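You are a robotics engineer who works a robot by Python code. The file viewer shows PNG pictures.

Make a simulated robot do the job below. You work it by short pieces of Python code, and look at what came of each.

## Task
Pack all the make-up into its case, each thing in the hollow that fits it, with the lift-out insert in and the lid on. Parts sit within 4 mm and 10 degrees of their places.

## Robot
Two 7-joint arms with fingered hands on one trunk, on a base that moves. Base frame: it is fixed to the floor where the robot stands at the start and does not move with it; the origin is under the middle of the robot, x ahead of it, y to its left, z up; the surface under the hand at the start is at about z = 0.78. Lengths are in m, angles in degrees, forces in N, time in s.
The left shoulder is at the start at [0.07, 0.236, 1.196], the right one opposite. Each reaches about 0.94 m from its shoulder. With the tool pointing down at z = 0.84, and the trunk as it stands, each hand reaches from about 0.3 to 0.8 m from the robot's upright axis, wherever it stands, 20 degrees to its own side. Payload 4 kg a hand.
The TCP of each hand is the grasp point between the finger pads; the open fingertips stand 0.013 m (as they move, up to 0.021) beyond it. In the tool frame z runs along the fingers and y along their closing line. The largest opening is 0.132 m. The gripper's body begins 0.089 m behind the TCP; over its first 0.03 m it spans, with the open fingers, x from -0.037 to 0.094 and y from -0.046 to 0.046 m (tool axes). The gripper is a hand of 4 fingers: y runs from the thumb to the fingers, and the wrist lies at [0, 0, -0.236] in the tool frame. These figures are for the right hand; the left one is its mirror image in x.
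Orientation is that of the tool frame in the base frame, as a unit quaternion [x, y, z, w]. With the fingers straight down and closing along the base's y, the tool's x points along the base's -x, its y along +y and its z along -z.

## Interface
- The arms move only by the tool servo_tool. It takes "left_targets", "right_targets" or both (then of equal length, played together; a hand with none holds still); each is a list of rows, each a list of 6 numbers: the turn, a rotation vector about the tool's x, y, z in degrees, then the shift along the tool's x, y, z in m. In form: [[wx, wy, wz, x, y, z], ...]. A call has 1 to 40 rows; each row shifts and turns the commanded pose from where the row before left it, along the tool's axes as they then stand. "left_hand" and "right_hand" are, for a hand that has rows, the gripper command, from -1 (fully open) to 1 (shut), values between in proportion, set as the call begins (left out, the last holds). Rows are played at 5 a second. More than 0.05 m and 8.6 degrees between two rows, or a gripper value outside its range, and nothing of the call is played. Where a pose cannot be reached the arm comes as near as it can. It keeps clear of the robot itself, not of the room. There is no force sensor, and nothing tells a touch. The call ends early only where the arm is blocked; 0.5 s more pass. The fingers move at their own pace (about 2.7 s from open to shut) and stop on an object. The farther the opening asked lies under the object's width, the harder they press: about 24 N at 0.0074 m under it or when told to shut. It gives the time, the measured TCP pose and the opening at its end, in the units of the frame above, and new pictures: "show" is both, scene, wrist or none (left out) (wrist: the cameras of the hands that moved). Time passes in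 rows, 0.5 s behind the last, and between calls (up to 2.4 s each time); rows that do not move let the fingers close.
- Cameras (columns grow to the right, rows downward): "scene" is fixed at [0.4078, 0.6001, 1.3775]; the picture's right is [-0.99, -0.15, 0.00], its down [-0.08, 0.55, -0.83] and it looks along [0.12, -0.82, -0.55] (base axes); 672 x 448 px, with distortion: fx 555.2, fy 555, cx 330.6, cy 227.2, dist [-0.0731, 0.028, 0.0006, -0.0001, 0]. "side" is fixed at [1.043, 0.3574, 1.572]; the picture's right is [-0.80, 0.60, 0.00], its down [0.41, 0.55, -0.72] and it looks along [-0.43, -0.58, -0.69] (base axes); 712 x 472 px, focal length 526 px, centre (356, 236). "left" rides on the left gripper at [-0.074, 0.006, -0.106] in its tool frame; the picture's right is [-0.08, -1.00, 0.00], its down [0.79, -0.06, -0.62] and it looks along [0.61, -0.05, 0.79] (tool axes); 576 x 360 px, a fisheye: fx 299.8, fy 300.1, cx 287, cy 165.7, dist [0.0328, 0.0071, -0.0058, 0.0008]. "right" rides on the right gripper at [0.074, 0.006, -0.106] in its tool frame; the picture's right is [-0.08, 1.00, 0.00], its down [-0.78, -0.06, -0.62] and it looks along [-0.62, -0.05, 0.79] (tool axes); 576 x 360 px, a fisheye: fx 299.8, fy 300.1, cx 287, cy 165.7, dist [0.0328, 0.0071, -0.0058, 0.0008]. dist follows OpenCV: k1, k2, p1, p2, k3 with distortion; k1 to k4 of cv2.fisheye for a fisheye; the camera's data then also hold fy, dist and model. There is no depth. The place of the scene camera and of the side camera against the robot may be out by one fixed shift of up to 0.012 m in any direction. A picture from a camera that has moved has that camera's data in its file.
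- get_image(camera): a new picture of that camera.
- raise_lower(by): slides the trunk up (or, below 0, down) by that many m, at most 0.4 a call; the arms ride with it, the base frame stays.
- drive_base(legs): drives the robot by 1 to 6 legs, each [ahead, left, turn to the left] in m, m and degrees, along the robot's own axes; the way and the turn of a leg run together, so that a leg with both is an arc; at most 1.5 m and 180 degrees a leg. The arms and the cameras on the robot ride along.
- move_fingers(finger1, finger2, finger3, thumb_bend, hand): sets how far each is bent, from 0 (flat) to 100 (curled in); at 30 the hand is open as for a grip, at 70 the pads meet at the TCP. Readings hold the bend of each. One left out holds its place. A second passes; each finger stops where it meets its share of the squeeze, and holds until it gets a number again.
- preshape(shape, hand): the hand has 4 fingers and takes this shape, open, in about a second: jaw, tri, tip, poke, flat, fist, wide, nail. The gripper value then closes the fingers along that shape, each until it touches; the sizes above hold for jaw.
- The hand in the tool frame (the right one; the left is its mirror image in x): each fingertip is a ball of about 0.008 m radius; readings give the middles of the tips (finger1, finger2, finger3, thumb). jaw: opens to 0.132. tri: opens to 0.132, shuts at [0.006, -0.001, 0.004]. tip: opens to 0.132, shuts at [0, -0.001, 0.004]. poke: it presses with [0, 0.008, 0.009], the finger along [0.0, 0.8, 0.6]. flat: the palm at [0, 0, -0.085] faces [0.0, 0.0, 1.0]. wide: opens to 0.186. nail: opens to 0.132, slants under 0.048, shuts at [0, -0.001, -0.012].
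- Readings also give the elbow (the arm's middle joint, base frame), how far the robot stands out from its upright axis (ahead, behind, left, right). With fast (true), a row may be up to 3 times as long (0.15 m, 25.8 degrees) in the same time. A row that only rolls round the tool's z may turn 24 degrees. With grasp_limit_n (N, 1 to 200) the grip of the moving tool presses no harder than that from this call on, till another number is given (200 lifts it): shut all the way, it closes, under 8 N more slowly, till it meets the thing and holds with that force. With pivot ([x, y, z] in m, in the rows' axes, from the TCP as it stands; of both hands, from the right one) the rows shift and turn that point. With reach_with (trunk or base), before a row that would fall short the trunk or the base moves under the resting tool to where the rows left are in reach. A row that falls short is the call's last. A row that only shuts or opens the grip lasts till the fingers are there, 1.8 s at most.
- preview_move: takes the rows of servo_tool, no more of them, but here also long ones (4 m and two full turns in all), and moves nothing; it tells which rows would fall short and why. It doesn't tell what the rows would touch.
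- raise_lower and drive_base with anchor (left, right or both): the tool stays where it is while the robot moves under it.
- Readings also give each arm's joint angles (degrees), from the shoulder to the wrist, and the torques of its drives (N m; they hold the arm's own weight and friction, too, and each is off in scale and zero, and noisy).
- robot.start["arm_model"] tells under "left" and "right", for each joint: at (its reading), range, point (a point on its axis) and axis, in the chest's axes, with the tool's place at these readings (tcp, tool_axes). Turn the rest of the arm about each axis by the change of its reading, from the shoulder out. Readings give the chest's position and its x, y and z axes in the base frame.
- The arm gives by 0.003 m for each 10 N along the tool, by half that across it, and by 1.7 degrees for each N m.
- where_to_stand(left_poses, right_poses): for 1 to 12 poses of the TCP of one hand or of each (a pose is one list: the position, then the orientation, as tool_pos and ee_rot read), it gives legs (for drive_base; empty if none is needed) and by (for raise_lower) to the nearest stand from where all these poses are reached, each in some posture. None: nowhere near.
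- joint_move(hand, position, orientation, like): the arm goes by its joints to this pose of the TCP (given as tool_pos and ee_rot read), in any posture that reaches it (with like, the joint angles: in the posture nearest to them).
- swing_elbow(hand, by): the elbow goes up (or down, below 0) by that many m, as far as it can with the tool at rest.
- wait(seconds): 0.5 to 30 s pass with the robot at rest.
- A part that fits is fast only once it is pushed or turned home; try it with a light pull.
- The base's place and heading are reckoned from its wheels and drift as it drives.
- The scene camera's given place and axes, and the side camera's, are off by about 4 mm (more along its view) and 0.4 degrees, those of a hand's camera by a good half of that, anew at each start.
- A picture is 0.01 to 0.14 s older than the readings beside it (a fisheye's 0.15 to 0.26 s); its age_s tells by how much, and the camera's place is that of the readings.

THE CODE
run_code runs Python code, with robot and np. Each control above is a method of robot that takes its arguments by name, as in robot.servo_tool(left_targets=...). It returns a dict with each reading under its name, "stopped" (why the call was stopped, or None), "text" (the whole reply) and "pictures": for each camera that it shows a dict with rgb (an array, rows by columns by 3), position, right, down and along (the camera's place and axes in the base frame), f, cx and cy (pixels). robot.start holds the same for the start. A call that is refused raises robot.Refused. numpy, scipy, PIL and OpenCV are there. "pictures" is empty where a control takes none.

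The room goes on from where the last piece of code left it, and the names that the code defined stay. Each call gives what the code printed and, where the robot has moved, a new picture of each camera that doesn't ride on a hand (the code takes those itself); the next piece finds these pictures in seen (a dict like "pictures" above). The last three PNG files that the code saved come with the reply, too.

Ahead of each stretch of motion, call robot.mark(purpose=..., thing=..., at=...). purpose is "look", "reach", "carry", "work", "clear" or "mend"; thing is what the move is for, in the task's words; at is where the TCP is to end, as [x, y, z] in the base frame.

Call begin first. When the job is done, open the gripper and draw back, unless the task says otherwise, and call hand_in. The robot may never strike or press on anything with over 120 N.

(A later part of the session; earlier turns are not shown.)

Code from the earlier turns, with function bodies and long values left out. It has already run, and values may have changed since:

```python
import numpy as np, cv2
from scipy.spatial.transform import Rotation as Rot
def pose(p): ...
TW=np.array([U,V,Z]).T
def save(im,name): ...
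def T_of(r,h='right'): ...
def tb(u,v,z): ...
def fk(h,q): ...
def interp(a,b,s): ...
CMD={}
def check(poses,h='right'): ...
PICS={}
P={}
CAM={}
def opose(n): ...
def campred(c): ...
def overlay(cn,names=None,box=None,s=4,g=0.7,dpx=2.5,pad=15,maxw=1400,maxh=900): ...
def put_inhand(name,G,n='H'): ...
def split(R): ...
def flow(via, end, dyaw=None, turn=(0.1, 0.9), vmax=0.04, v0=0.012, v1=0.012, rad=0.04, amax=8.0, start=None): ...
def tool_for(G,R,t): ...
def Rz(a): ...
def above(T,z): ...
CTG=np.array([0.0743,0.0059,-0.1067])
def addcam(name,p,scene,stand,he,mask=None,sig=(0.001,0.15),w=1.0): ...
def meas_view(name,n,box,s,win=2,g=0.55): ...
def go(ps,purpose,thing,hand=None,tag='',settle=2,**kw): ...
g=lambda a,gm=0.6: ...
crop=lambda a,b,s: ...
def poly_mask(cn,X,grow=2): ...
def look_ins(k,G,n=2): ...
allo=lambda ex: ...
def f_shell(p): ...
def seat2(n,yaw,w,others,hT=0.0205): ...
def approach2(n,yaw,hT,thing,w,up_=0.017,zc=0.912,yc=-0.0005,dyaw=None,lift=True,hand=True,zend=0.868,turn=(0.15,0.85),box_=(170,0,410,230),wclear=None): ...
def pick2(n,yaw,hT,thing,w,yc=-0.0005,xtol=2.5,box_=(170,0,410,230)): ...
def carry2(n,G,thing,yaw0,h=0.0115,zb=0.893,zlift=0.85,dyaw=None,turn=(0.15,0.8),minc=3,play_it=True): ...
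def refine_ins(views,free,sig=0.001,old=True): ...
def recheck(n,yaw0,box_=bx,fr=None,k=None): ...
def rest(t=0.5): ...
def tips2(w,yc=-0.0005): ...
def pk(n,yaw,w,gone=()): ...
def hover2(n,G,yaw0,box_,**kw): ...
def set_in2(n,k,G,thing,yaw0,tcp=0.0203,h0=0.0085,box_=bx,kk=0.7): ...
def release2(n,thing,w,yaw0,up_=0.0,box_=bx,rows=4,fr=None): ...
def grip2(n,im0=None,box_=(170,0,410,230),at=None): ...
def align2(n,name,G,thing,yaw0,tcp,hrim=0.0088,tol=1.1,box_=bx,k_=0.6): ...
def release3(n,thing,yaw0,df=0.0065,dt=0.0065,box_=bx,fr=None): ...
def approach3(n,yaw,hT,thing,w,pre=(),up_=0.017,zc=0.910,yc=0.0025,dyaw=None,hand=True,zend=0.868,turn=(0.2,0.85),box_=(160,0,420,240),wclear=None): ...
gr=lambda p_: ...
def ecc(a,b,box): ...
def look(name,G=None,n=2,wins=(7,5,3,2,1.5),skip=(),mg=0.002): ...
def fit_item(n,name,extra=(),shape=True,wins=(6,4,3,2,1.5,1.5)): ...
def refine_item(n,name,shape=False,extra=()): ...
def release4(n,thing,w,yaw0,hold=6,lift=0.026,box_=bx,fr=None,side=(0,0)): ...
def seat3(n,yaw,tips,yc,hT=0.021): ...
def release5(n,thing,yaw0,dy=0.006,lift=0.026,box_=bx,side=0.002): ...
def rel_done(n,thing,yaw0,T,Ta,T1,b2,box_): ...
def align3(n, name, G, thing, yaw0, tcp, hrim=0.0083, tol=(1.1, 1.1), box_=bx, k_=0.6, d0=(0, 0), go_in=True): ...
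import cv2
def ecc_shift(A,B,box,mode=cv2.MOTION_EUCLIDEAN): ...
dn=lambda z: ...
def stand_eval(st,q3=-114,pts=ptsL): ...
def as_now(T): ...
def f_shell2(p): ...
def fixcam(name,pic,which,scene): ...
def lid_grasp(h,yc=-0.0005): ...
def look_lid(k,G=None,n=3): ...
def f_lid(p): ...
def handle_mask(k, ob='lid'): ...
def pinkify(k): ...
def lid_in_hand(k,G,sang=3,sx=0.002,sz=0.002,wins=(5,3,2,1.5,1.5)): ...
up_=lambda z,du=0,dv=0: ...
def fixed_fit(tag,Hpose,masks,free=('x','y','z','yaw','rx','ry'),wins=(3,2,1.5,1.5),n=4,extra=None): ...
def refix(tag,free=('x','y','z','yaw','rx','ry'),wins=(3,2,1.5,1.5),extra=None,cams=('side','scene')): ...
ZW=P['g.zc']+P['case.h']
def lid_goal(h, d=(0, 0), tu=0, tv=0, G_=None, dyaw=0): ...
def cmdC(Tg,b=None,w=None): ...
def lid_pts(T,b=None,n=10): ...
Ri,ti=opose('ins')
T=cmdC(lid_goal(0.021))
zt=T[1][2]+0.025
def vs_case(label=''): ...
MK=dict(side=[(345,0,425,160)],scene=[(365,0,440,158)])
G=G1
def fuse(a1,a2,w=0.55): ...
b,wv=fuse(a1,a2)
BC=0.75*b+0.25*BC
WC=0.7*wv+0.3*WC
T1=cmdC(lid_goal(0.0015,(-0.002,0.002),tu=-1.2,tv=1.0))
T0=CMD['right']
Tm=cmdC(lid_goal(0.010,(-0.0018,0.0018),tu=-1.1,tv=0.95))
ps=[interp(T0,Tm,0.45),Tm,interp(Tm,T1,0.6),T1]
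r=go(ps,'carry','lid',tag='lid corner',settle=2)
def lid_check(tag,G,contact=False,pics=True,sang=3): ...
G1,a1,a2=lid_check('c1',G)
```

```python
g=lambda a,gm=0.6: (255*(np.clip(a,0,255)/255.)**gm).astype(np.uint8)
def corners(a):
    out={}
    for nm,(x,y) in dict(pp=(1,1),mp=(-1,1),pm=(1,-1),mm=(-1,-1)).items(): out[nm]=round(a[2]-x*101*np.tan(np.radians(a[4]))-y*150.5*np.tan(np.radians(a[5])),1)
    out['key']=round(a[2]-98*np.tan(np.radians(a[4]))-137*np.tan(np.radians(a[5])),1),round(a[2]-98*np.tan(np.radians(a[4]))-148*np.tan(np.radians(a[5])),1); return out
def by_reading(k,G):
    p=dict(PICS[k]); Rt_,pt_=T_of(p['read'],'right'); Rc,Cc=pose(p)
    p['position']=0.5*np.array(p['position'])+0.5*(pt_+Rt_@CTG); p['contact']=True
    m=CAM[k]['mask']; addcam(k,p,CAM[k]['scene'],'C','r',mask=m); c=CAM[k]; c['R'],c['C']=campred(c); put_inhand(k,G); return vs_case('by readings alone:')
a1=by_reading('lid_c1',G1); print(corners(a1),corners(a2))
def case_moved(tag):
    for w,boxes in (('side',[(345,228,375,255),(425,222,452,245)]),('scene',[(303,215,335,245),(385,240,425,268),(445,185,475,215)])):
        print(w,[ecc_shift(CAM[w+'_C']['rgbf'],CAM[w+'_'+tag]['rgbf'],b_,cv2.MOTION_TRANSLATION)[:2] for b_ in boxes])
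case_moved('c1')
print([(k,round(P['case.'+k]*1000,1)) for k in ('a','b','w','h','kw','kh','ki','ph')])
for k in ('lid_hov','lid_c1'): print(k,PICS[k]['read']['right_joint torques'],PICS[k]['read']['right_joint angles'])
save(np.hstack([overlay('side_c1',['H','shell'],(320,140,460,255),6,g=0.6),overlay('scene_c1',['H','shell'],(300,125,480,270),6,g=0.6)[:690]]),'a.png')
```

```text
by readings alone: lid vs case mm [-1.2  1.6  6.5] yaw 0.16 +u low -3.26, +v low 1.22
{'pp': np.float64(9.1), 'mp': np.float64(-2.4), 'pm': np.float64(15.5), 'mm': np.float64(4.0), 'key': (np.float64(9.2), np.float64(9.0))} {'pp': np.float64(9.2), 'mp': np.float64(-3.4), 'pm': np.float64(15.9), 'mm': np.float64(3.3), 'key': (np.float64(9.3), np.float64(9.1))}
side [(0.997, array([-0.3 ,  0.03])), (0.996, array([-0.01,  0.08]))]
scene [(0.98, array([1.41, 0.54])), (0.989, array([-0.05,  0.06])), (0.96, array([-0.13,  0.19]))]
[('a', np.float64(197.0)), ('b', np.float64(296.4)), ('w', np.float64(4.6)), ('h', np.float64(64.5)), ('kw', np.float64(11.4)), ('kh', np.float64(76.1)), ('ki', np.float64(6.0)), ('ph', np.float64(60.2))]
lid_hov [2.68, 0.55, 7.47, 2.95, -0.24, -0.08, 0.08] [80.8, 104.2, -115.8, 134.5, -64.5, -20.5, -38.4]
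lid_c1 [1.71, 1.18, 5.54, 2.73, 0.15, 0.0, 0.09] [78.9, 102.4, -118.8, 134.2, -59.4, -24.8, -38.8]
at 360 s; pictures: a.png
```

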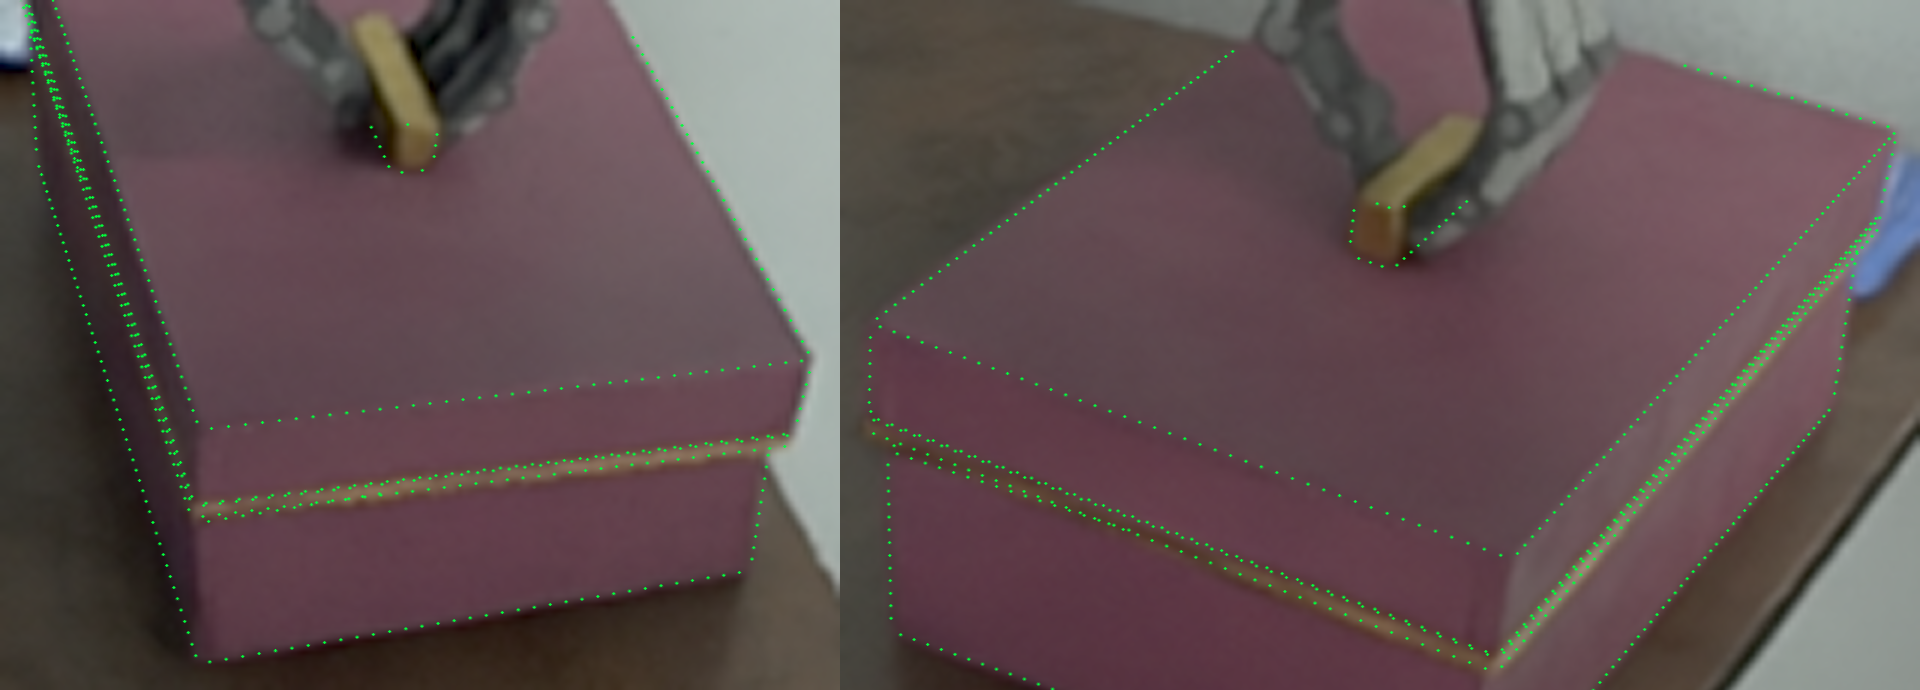

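```python
Gc=G1; Gh=G
Gm=(Rot.from_rotvec(0.25*Rot.from_matrix(Gc[0]@Gh[0].T).as_rotvec()).as_matrix()@Gh[0],0.75*Gh[1]+0.25*Gc[1])
G=Gm; T0=CMD['right']; T1=cmdC(lid_goal(0.0135,(0.0017,0.0013),tu=0.5,tv=0.5))
Ta=interp(T0,T1,0.15); Ta=(Ta[0],np.r_[Ta[1][:2],T0[1][2]+0.006]); Tb=interp(T0,T1,0.6); Tb=(Tb[0],np.r_[Tb[1][:2],T1[1][2]])
print(np.round((T1[1]-T0[1])@TW*1000,1))
r=go([Ta,Tb,T1],'mend','lid',tag='lid up again',settle=3); print(np.round(np.array(r['right_fingertips'])*1000,1).tolist(),r['right_joint torques'],r['stopped'])
G1,a1,a2=lid_check('c2',G); print(corners(a1),corners(a2))
```

```text
[ 5.5 -1.2 11.8]
lid up again t=361.4 read-cmd mm [ 0.5 -1.2 -0.7] deg [ 0.09 -0.28  0.04] open 0.0136 q [79.6, 102.5, -116.3, 132.8, -62.6, -19.9, -38.7] chest z 1.3753
{"right joints allow a turn about the tool's z of": [210.0, -130.0]}
[[23.4, 12.5, 4.9], [0.3, 13.5, 5.1], [-23.6, 14.0, 4.9], [-0.3, -13.3, 3.3]] [2.92, 1.79, 7.45, 3.51, -0.17, -0.1, 0.03] None
lid_c2 cam in read tool [  73.6    4.6 -107.4] in cmd tool [  75.3    4.3 -106.3] rot [-0.1  -0.37 -0.13]
lid_c2 lid in hand: bottom [-0.3 -1.6 56. ] grip [-0.1  0.5  6.2] up [0.22 2.4 ] yaw 89.62 [(328, 344, 0.14)] sd {'x': 0.07, 'y': 0.12, 'z': 0.04, 'yaw': 0.07, 'rx': 0.03, 'ry': 0.07}
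by readings: lid vs case mm [ 1.5  1.7 13.6] yaw 0.23 +u low 0.68, +v low -0.03
fixed cams: shift mm [ 0.3 -0.4 -1.4] turn [-0.32 -0.51 -0.17] [(651, 723, 0.39), (849, 854, 0.42)] {'x': 0.1, 'y': 0.26, 'z': 0.15, 'yaw': 0.04, 'rx': 0.06, 'ry': 0.08}
by fixed cams: lid vs case mm [ 1.8  1.4 12.2] yaw 0.07 +u low 0.17, +v low 0.28
{'pp': np.float64(12.5), 'mp': np.float64(14.9), 'pm': np.float64(12.3), 'mm': np.float64(14.7), 'key': (np.float64(12.5), np.float64(12.5))} {'pp': np.float64(11.2), 'mp': np.float64(11.7), 'pm': np.float64(12.6), 'mm': np.float64(13.2), 'key': (np.float64(11.2), np.float64(11.2))}
at 361 s; pictures: scene, side, a.png, b.png
```

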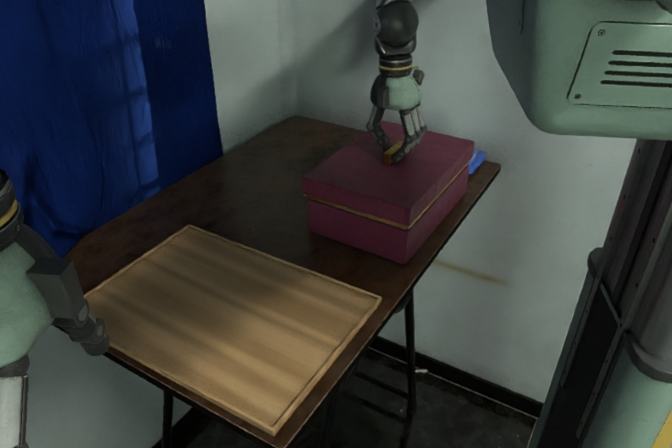

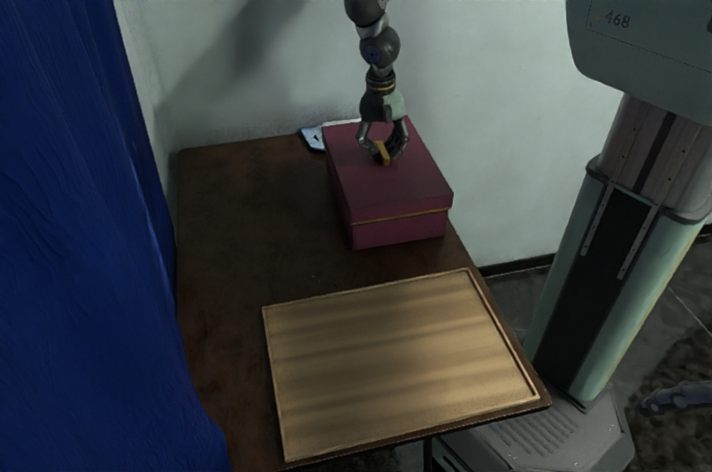

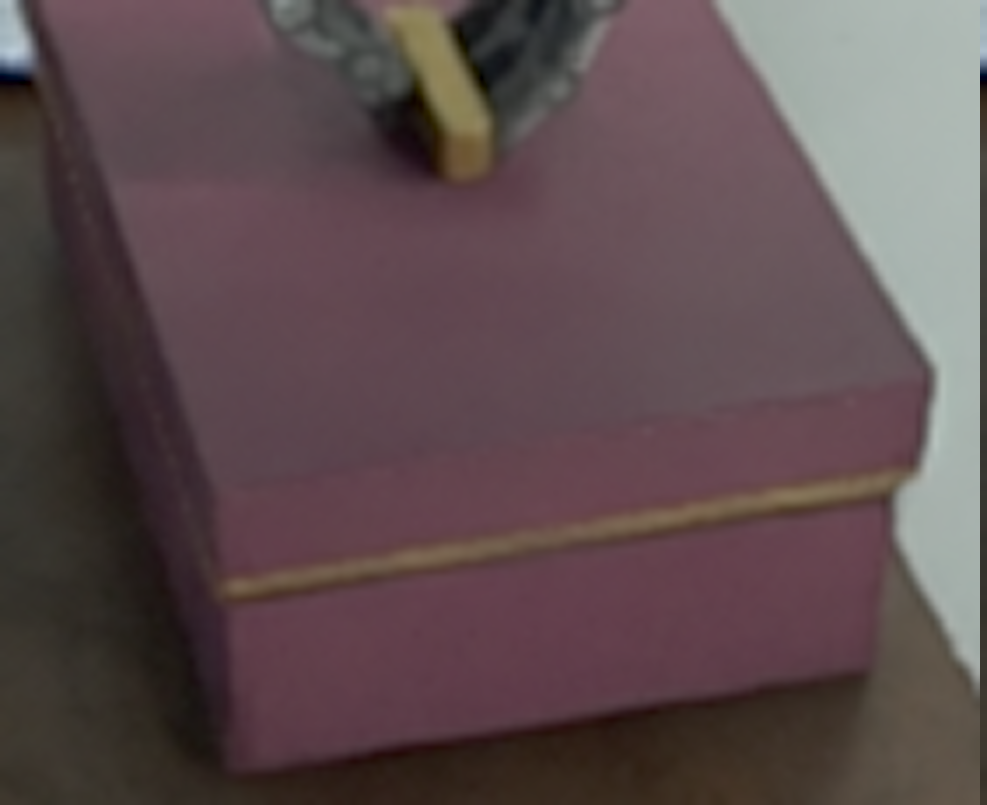

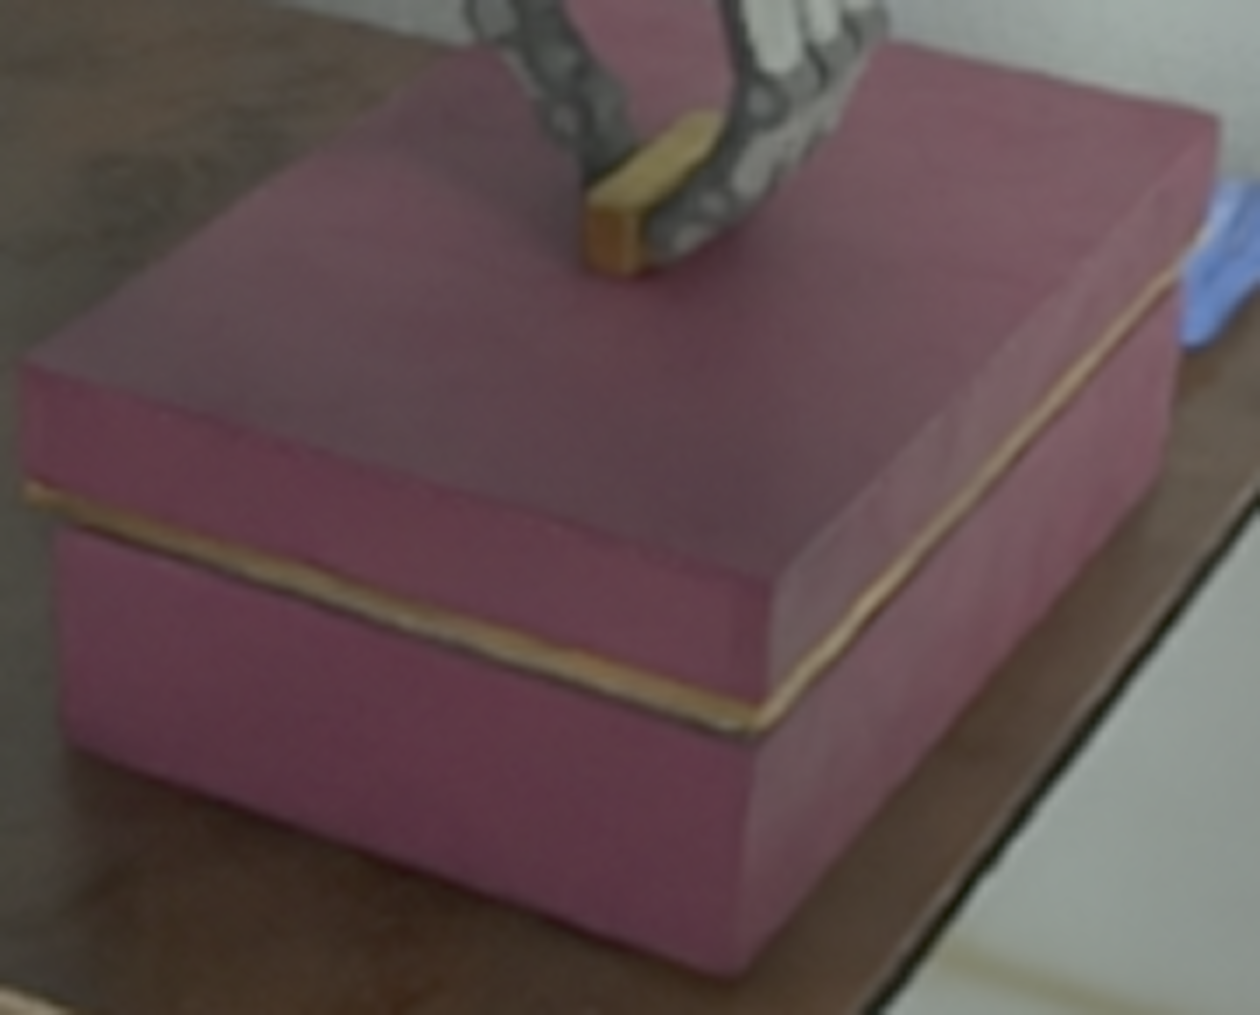

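```python
G=G1; b,wv=fuse(a1,a2); BC=0.5*b+0.5*BC; WC=0.5*wv+0.5*WC; print(BC*1000,WC)
T0=CMD['right']; T1=cmdC(lid_goal(0.003,(0.0014,0.0012),tu=0.4,tv=0.3)); print(np.round((T1[1]-T0[1])@TW*1000,1))
r=go([interp(T0,T1,0.35),interp(T0,T1,0.7),T1],'carry','lid',tag='lid past key',settle=2); print(np.round(np.array(r['right_fingertips'])*1000,1).tolist(),r['right_joint torques'],r['stopped'])
G1,a1,a2=lid_check('c3',G); a1r=by_reading('lid_c3',G1); print(corners(a1r),corners(a2))
```

```text
fused [ 1.67  1.53 12.82  0.14  0.4   0.14] true-cmd [-1.8 -6.1 -0.5] [ 0.38 -0.34 -0.31]
[-1.709 -6.012 -0.233] [ 0.197 -0.261 -0.296]
[ -0.3  -0.2 -10.1]
lid past key t=362.5 read-cmd mm [ 0.6 -0.6 -0.5] deg [-0.05 -0.16 -0.11] open 0.0136 q [78.7, 101.4, -117.5, 131.6, -60.3, -20.5, -39.5] chest z 1.3753
{"right joints allow a turn about the tool's z of": [210.0, -130.0]}
[[23.4, 12.5, 4.9], [0.3, 13.5, 5.1], [-23.6, 14.0, 4.9], [-0.3, -13.3, 3.3]] [3.86, 1.89, 7.38, 3.66, -0.28, 0.01, 0.03] None
lid_c3 cam in read tool [  74.3    3.9 -106.2] in cmd tool [  75.2    3.1 -105.5] rot [-0.23 -0.23 -0.24]
lid_c3 lid in hand: bottom [-0.3 -1.6 56.1] grip [-0.2  0.5  6.2] up [0.14 2.43] yaw 89.76 [(329, 343, 0.12)] sd {'x': 0.06, 'y': 0.12, 'z': 0.04, 'yaw': 0.06, 'rx': 0.03, 'ry': 0.06}
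by readings: lid vs case mm [1.3 1.2 2.9] yaw 0.05 +u low 0.71, +v low 0.17
fixed cams: shift mm [ 0.4 -0.2 -0.1] turn [-0.05 -0.44 -0.02] [(597, 733, 0.28), (818, 867, 0.45)] {'x': 0.1, 'y': 0.26, 'z': 0.16, 'yaw': 0.05, 'rx': 0.06, 'ry': 0.09}
by fixed cams: lid vs case mm [1.7 1.  2.8] yaw 0.03 +u low 0.27, +v low 0.21
by readings alone: lid vs case mm [1.8 0.7 2.5] yaw 0.05 +u low 0.71, +v low 0.17
{'pp': np.float64(0.8), 'mp': np.float64(3.3), 'pm': np.float64(1.7), 'mm': np.float64(4.2), 'key': (np.float64(0.9), np.float64(0.8))} {'pp': np.float64(1.7), 'mp': np.float64(2.7), 'pm': np.float64(2.8), 'mm': np.float64(3.8), 'key': (np.float64(1.8), np.float64(1.8))}
at 363 s; pictures: scene, side, a.png, b.png
```

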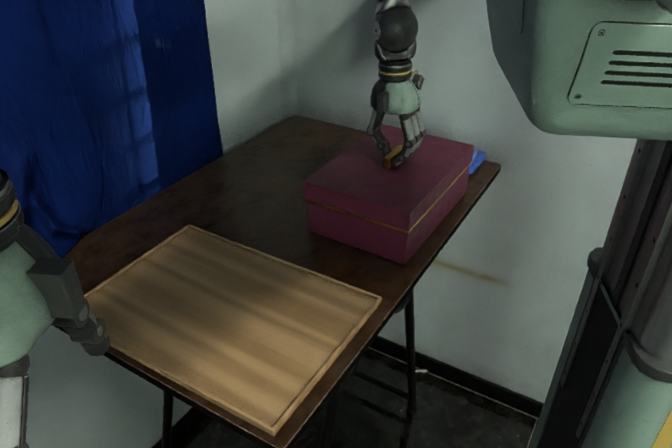

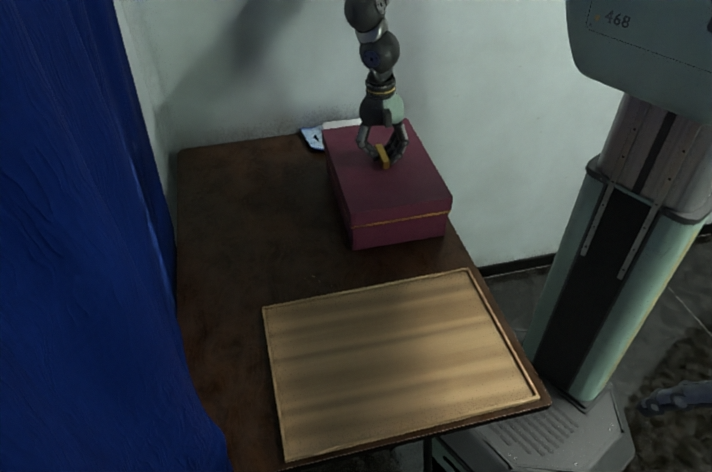

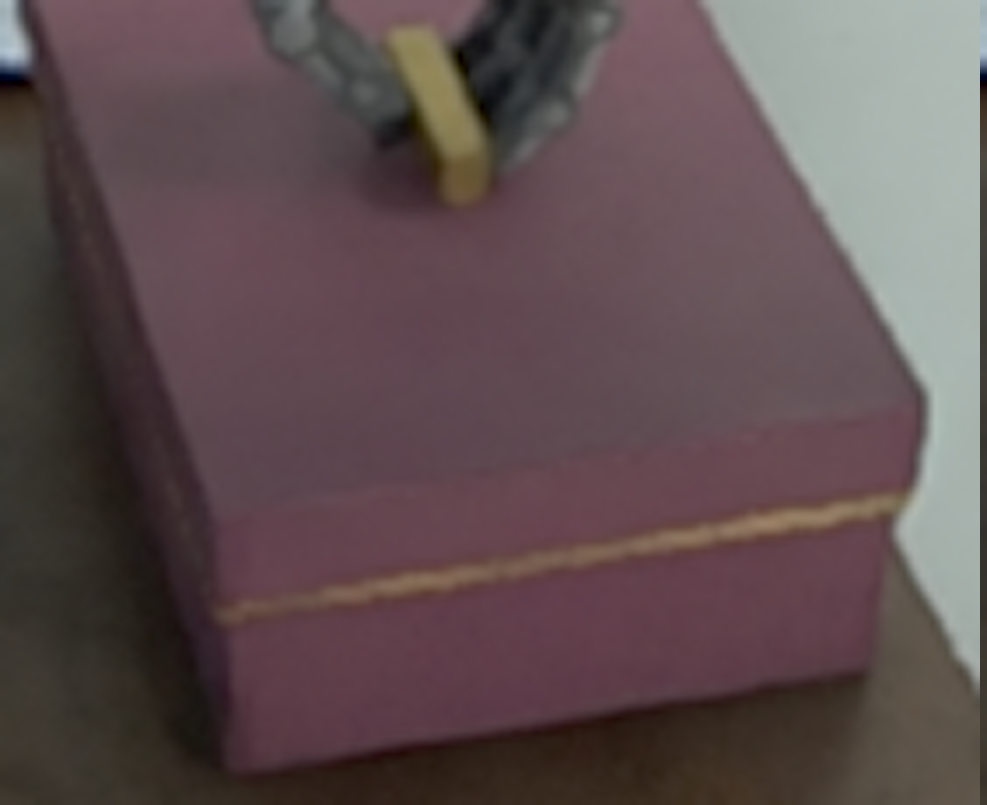

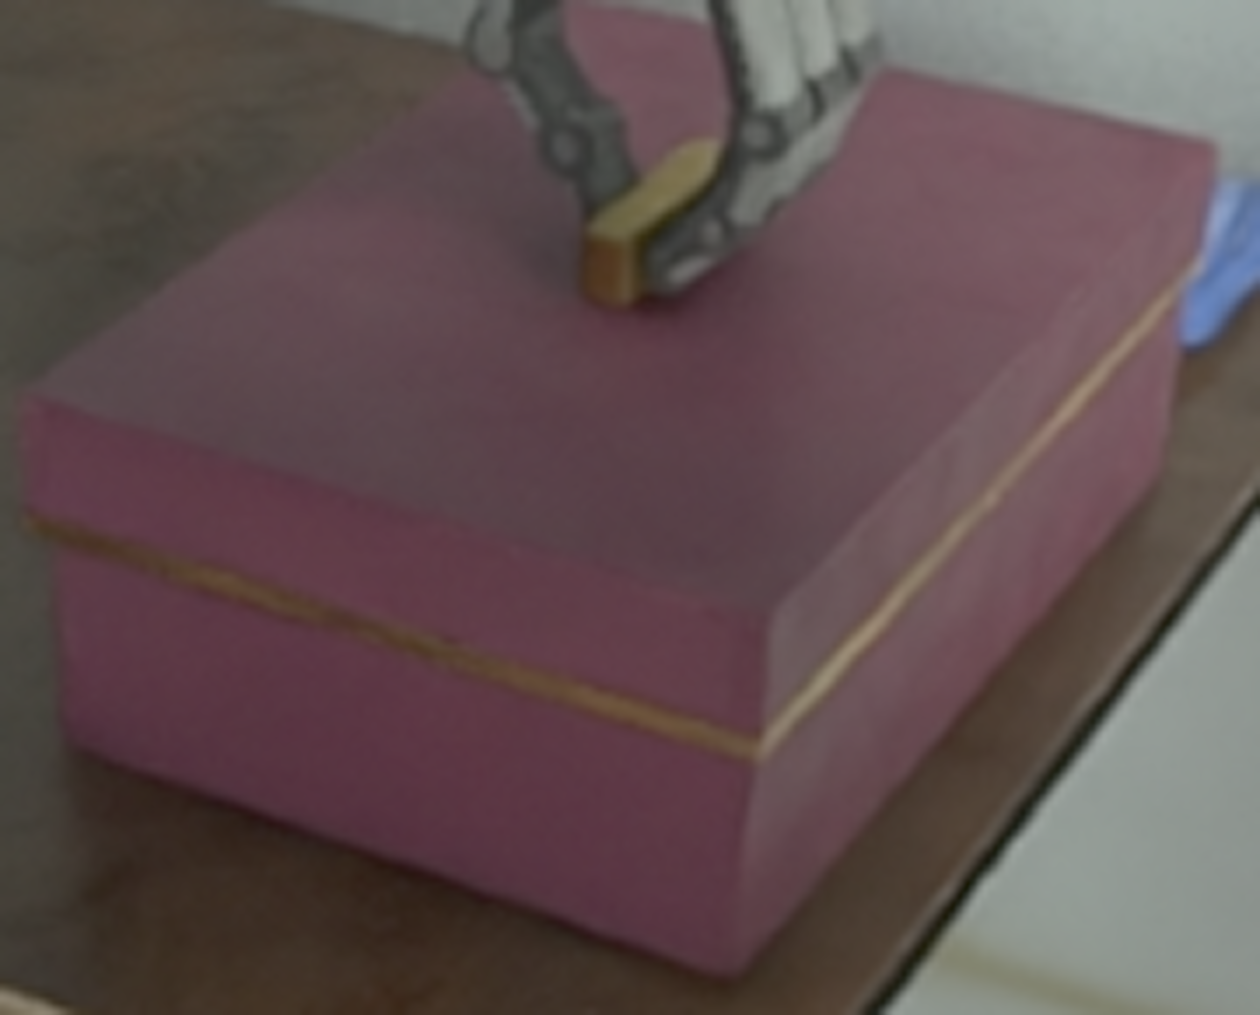

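```python
G=G1; b,wv=fuse(a1,a2); BC=0.6*b+0.4*BC; WC=0.5*wv+0.5*WC; print(BC*1000,WC)
T0=CMD['right']; Ta=cmdC(lid_goal(0.0022,(0.0002,0.0001),tu=0.15,tv=0.1)); T1=cmdC(lid_goal(-0.0038,(0.0002,0.0001))); print(np.round((Ta[1]-T0[1])@TW*1000,1),np.round((T1[1]-T0[1])@TW*1000,1))
r=go([Ta,interp(Ta,T1,0.15),interp(Ta,T1,0.6),T1],'carry','lid',tag='lid on',settle=2); print(np.round(np.array(r['right_fingertips'])*1000,1).tolist(),r['right_joint torques'],r['stopped'])
G1,a1,a2=lid_check('c4',G,contact=True); a1r=by_reading('lid_c4',G1); print(corners(a1r),corners(a2)); case_moved('c4')
```

```text
fused [1.48 1.13 2.83 0.04 0.47 0.19] true-cmd [-1.6 -6.3 -0.4] [ 0.39 -0.17 -0.12]
[-1.623 -6.202 -0.314] [ 0.295 -0.216 -0.206]
[-1.5 -1.2 -0.7] [-1.7 -1.3 -6.7]
lid on t=363.8 read-cmd mm [ 1.  -1.1  0.8] deg [ 0.04  0.19 -0.14] open 0.0136 q [77.9, 101.3, -118.5, 131.4, -58.3, -21.9, -40.4] chest z 1.3754
{"right joints allow a turn about the tool's z of": [210.0, -130.0]}
[[23.4, 12.5, 4.9], [0.7, 12.5, 5.2], [-23.6, 14.0, 4.9], [-0.3, -13.3, 3.3]] [3.02, 0.84, 6.53, 3.7, -0.18, 0.19, 0.11] None
lid_c4 cam in read tool [  73.6    5.8 -106.3] in cmd tool [  74.4    4.8 -107.4] rot [ 0.07  0.1  -0.21]
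lid_c4 lid in hand: bottom [-0.3 -1.4 55.8] grip [0.  0.7 5.9] up [0.3  2.43] yaw 89.69 [(333, 346, 0.13)] sd {'x': 0.06, 'y': 0.12, 'z': 0.04, 'yaw': 0.06, 'rx': 0.03, 'ry': 0.06}
by readings: lid vs case mm [-0.1 -0.5 -3. ] yaw 0.16 +u low -0.01, +v low 0.05
fixed cams: shift mm [ 0.8 -0.1  0.1] turn [-0.14 -0.28 -0.03] [(662, 732, 0.36), (830, 877, 0.39)] {'x': 0.1, 'y': 0.27, 'z': 0.16, 'yaw': 0.05, 'rx': 0.07, 'ry': 0.08}
by fixed cams: lid vs case mm [ 0.7 -0.6 -2.9] yaw 0.13 +u low -0.29, +v low 0.18
by readings alone: lid vs case mm [ 0.5 -0.9 -2.4] yaw 0.16 +u low -0.01, +v low 0.05
{'pp': np.float64(-2.5), 'mp': np.float64(-2.6), 'pm': np.float64(-2.3), 'mm': np.float64(-2.3), 'key': (np.float64(-2.5), np.float64(-2.5))} {'pp': np.float64(-2.9), 'mp': np.float64(-3.9), 'pm': np.float64(-1.9), 'mm': np.float64(-2.9), 'key': (np.float64(-2.8), np.float64(-2.9))}
side [(0.99, array([-0.62,  0.04])), (0.997, array([-0.04,  0.03]))]
scene [(0.983, array([1.35, 0.49])), (0.993, array([-0.05,  0.04])), (0.951, array([-0.08,  0.15]))]
at 364 s; pictures: scene, side, a.png, b.png
```

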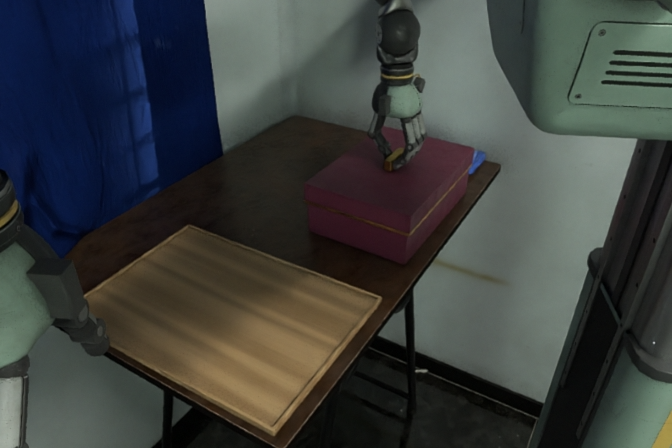

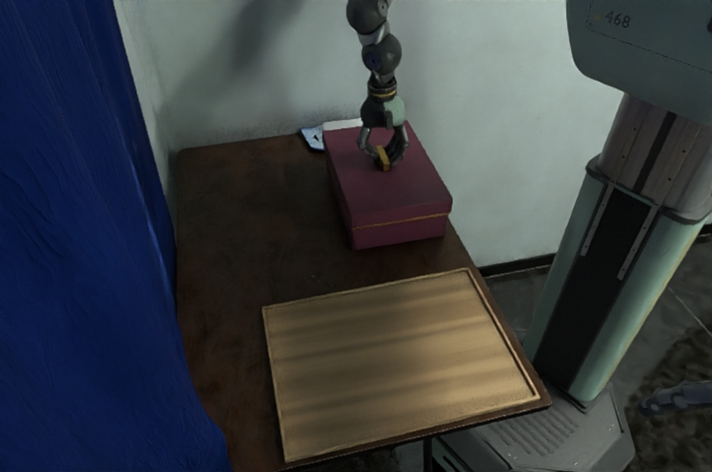

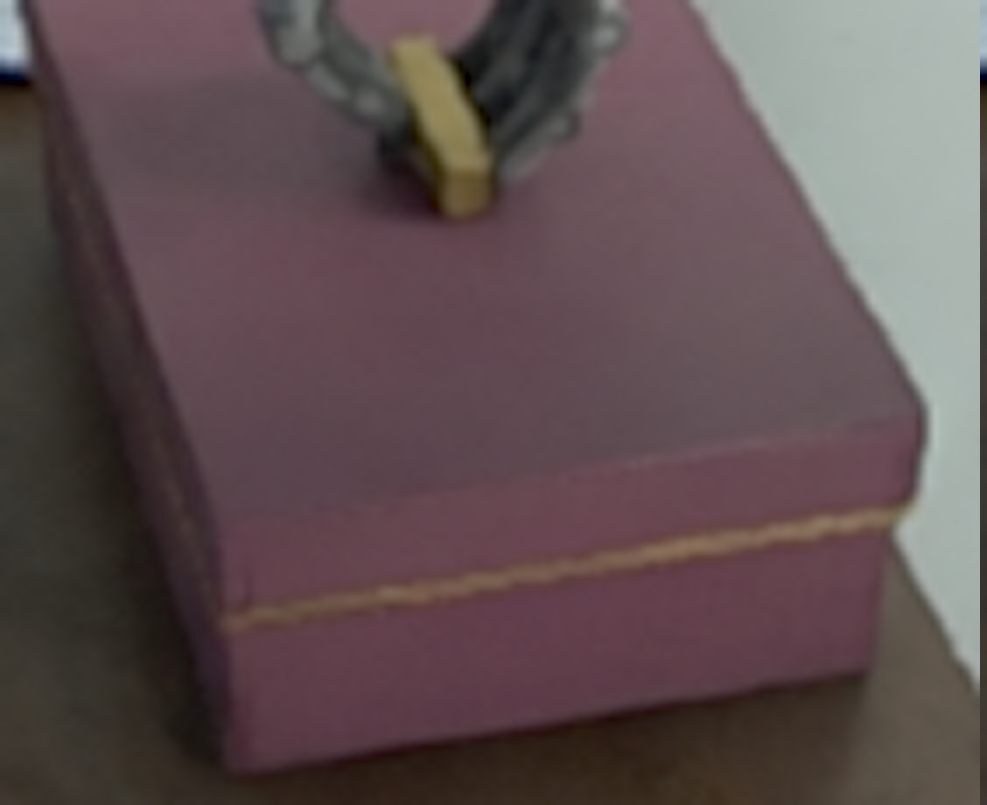

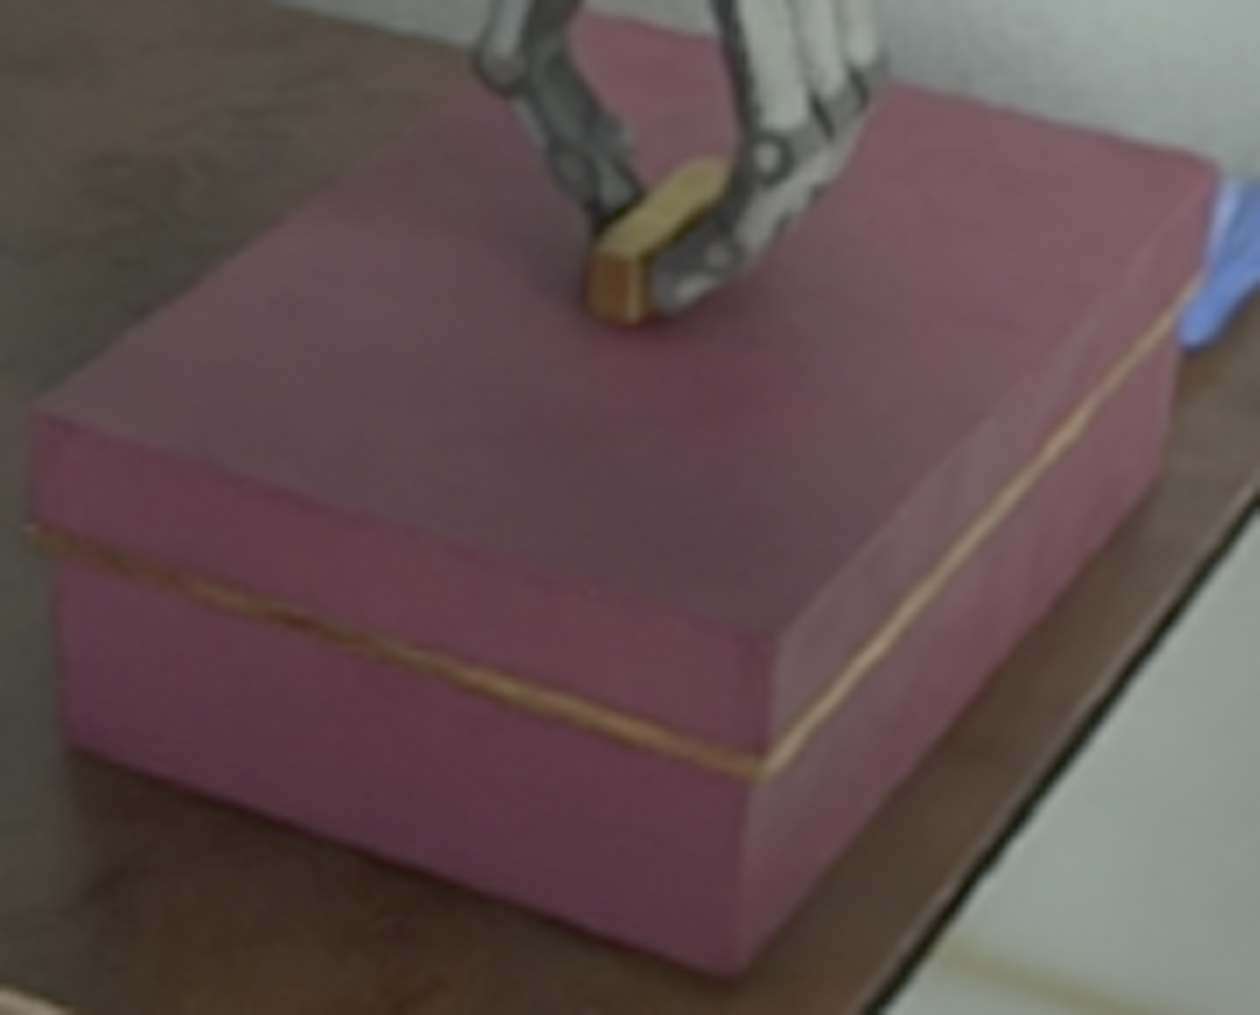

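```python
G=G1; Tseat=CMD['right']; dz=lambda z:(Tseat[0],Tseat[1]+np.array([0,0,z]))
r=go([dz(-0.003),dz(-0.006),dz(-0.009)],'work','lid',tag='press lid',settle=2); print(np.round(np.array(r['right_fingertips'])*1000,1).tolist(),r['right_joint torques'],r['stopped'])
G2,a1,a2=lid_check('p1',G,contact=True); a1r=by_reading('lid_p1',G2); print(corners(a1r),corners(a2))
def lid_shift(t0,t1):
    out=[]
    for w,boxes in (('side',[(350,214,385,230),(420,206,447,222),(322,122,345,140)]),('scene',[(325,200,360,218),(385,220,420,242),(452,140,480,165),(302,178,325,198)])):
        for b_ in boxes:
            try: s=ecc_shift(CAM[w+'_'+t0]['rgbf'],CAM[w+'_'+t1]['rgbf'],b_,cv2.MOTION_TRANSLATION); out.append((w,s[0],s[1].tolist()))
            except Exception as e: out.append((w,'fail'))
    print(t0,'->',t1,out)
lid_shift('c3','c4'); lid_shift('c4','p1')
```

```text
press lid t=364.9 read-cmd mm [ 2.5 -0.4  9.5] deg [ 0.14  0.25 -0.04] open 0.0142 q [77.6, 101.0, -118.5, 130.9, -57.8, -21.9, -40.6] chest z 1.3759
{"right joints allow a turn about the tool's z of": [210.0, -130.0]}
[[23.4, 12.5, 4.9], [0.7, 12.5, 5.2], [-23.3, 13.5, 3.8], [-0.7, -15.0, 2.3]] [1.19, 0.26, 3.45, 2.46, 0.57, 0.42, 0.1] None
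lid_p1 cam in read tool [  74.3    7.8 -105.7] in cmd tool [  74.3    5.9 -115.6] rot [ 0.18  0.25 -0.18]
lid_p1 lid in hand: bottom [-0.3 -1.3 54.6] grip [0.1 0.5 4.7] up [0.4  2.15] yaw 89.67 [(329, 346, 0.11)] sd {'x': 0.06, 'y': 0.11, 'z': 0.04, 'yaw': 0.06, 'rx': 0.03, 'ry': 0.07}
by readings: lid vs case mm [-0.1 -0.8 -7.3] yaw 0.17 +u low 0.16, +v low 0.10
fixed cams: shift mm [0.7 0.5 4.1] turn [ 0.02 -0.37 -0.02] [(648, 734, 0.36), (853, 877, 0.47)] {'x': 0.1, 'y': 0.27, 'z': 0.16, 'yaw': 0.05, 'rx': 0.07, 'ry': 0.09}
by fixed cams: lid vs case mm [ 0.6 -0.3 -3.2] yaw 0.15 +u low -0.20, +v low 0.08
by readings alone: lid vs case mm [ 1.1 -0.7 -1.9] yaw 0.17 +u low 0.16, +v low 0.10
{'pp': np.float64(-2.5), 'mp': np.float64(-1.9), 'pm': np.float64(-1.9), 'mm': np.float64(-1.4), 'key': (np.float64(-2.4), np.float64(-2.5))} {'pp': np.float64(-3.1), 'mp': np.float64(-3.8), 'pm': np.float64(-2.6), 'mm': np.float64(-3.3), 'key': (np.float64(-3.0), np.float64(-3.1))}
c3 -> c4 [('side', 0.93, [1.12, 1.13]), ('side', 'fail'), ('side', 0.992, [0.35, 1.38]), ('scene', 0.616, [-3.72, 0.42]), ('scene', 0.959, [0.82, 2.88]), ('scene', 0.955, [-0.21, 2.07]), ('scene', 0.862, [0.51, 2.22])]
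c4 -> p1 [('side', 0.979, [0.33, -0.01]), ('side', 0.993, [0.07, 0.04]), ('side', 1.0, [-0.01, 0.04]), ('scene', 0.898, [0.28, -0.12]), ('scene', 0.992, [-0.08, 0.15]), ('scene', 0.999, [0.02, 0.05]), ('scene', 0.973, [0.02, -0.09])]
at 365 s; pictures: scene, side, a.png, b.png
```

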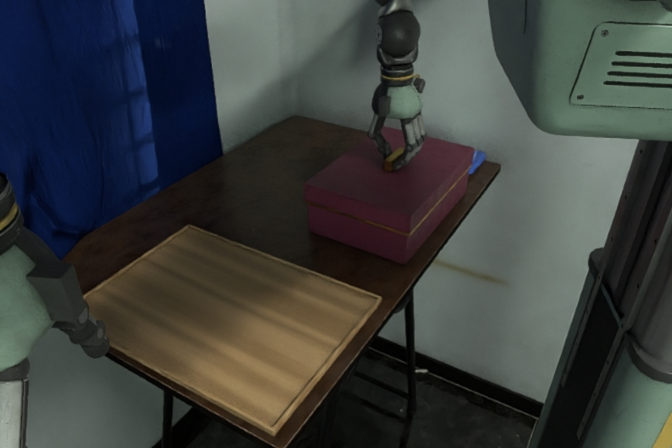

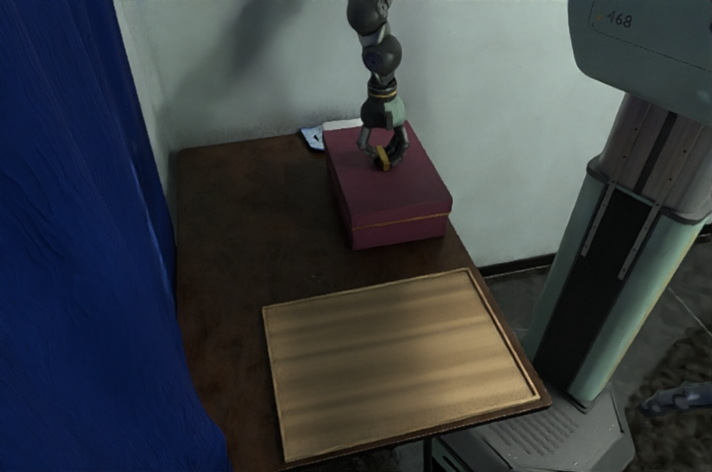

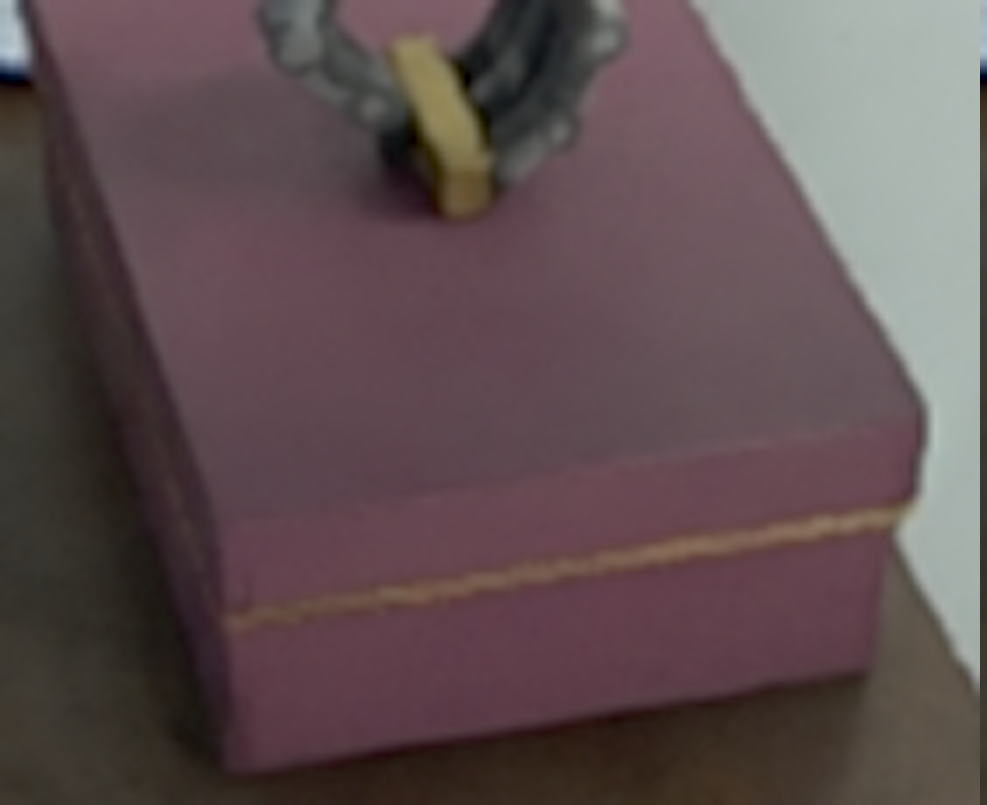

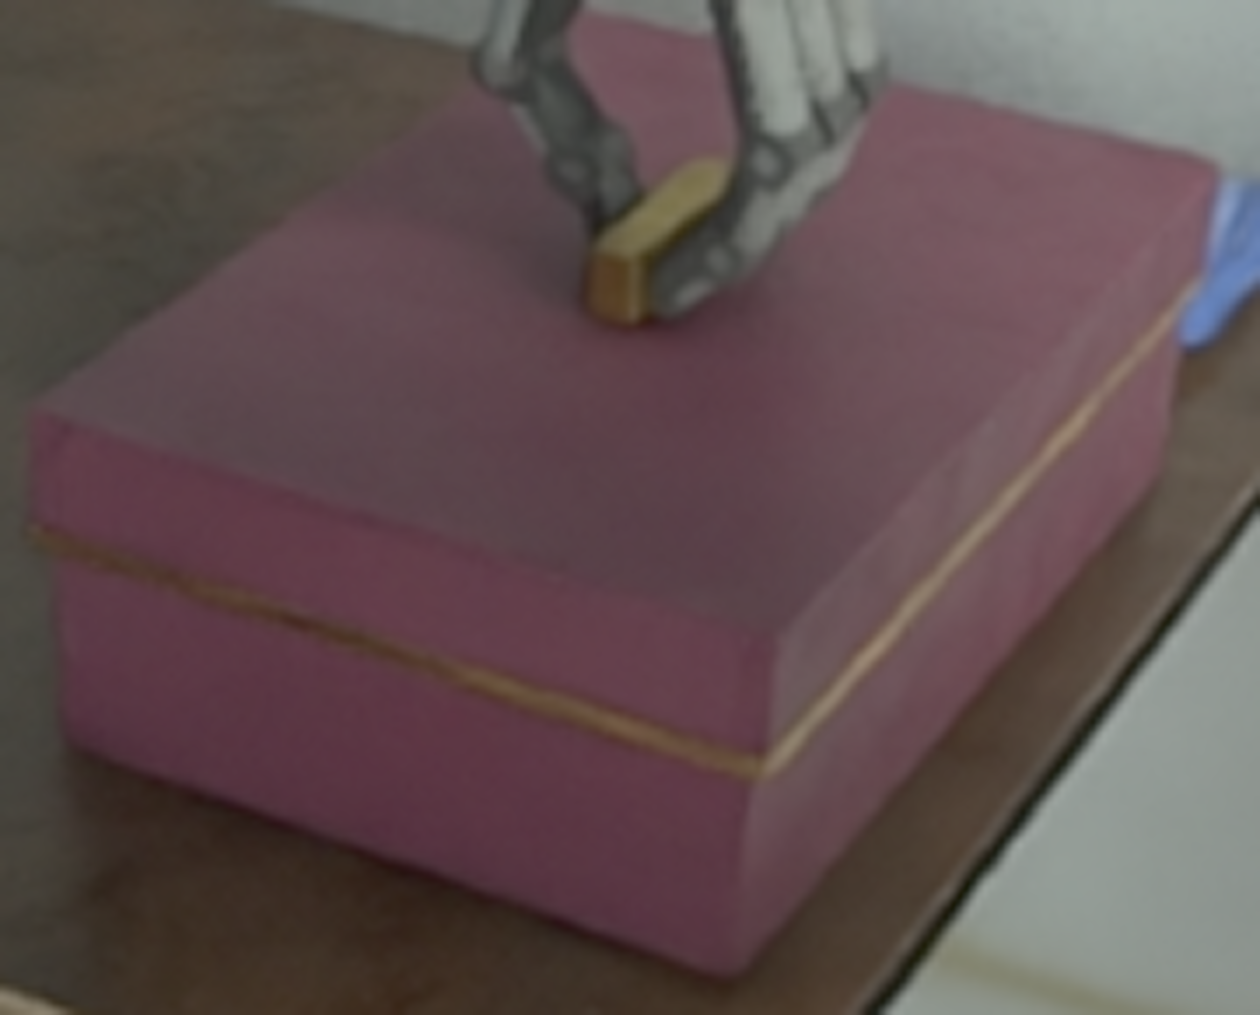

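```python
def force_est(r0,r1):
    q=np.array(r1['right_joint angles']); R,p,Pp,Ax=fk('right',q); Pp=np.array(Pp); Ax=np.array(Ax); J=np.cross(Ax,p-Pp)
    dt=np.array(r1['right_joint torques'])-np.array(r0['right_joint torques']); Jz=J[:,2]
    return np.round(-np.linalg.lstsq(J,dt,rcond=None)[0],1),round(float(-Jz@dt/(Jz@Jz)),1)
for k in ('lid_c1','lid_c4','lid_p1'): print(k,force_est(PICS['lid_c3']['read'],PICS[k]['read']))
r=go([dz(-0.004),dz(0.0),dz(0.002),dz(0.004)],'work','lid',tag='pull lid',settle=2); print(np.round(np.array(r['right_fingertips'])*1000,1).tolist(),r['right_joint torques'],r['stopped'])
G3,a1,a2=lid_check('u1',G,contact=True); a1r=by_reading('lid_u1',G3); print(corners(a1r),corners(a2))
lid_shift('p1','u1'); case_moved('u1'); print(force_est(PICS['lid_c3']['read'],PICS['lid_u1']['read']))
```

```text
lid_c1 (array([-0.1, -0.9, 12.4]), 12.0)
lid_c4 (array([-0.4, -1.8,  6.3]), 4.8)
lid_p1 (array([-0.6, -2.9, 22.4]), 20.0)
pull lid t=366.2 read-cmd mm [ 1.4 -0.6 -0.2] deg [-0.05  0.13 -0.14] open 0.0135 q [83.5, 102.0, -123.3, 131.2, -59.6, -22.2, -40.8] chest z 1.3787
{"right joints allow a turn about the tool's z of": [210.0, -130.0]}
[[23.4, 12.5, 4.9], [-0.2, 14.0, 5.7], [-23.0, 13.8, 4.6], [-0.9, -14.1, 3.5]] [2.89, 0.74, 7.69, 3.99, -0.2, -0.03, 0.01] None
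lid_u1 cam in read tool [  74.9    7.4 -105.7] in cmd tool [  75.2    5.6 -105.8] rot [-0.05  0.21 -0.08]
lid_u1 lid in hand: bottom [ 0.1 -2.  55.9] grip [0.  0.9 6.1] up [-0.03  3.29] yaw 89.74 [(330, 345, 0.14)] sd {'x': 0.06, 'y': 0.12, 'z': 0.04, 'yaw': 0.06, 'rx': 0.03, 'ry': 0.06}
by readings: lid vs case mm [-0.1 -1.5 -0. ] yaw -0.00 +u low -0.75, +v low 0.49
fixed cams: shift mm [ 0.7  0.6 -0.5] turn [-0.   -0.25  0.19] [(661, 732, 0.36), (822, 873, 0.41)] {'x': 0.1, 'y': 0.26, 'z': 0.16, 'yaw': 0.05, 'rx': 0.07, 'ry': 0.09}
by fixed cams: lid vs case mm [ 0.6 -0.9 -0.5] yaw 0.19 +u low -1.00, +v low 0.49
by readings alone: lid vs case mm [ 0.7 -1.8 -0.1] yaw -0.00 +u low -0.75, +v low 0.49
{'pp': np.float64(-0.0), 'mp': np.float64(-2.7), 'pm': np.float64(2.6), 'mm': np.float64(-0.1), 'key': (np.float64(0.0), np.float64(-0.1))} {'pp': np.float64(-0.1), 'mp': np.float64(-3.6), 'pm': np.float64(2.5), 'mm': np.float64(-1.0), 'key': (np.float64(0.0), np.float64(-0.1))}
p1 -> u1 [('side', 0.94, [-0.3, -0.8]), ('side', 0.976, [-1.49, -0.09]), ('side', 0.969, [0.02, -1.35]), ('scene', 0.439, [10.29, 7.52]), ('scene', 0.97, [0.22, -0.29]), ('scene', 0.995, [0.31, -0.87]), ('scene', 0.937, [0.12, -1.22])]
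side [(0.994, array([-0.49,  0.04])), (0.998, array([-0.1 ,  0.03]))]
scene [(0.985, array([1.1 , 0.41])), (0.994, array([-0.09,  0.07])), (0.951, array([0.01, 0.05]))]
(array([-0.6, -1.5,  3. ]), 1.1)
at 366 s; pictures: scene, side, a.png, b.png
```

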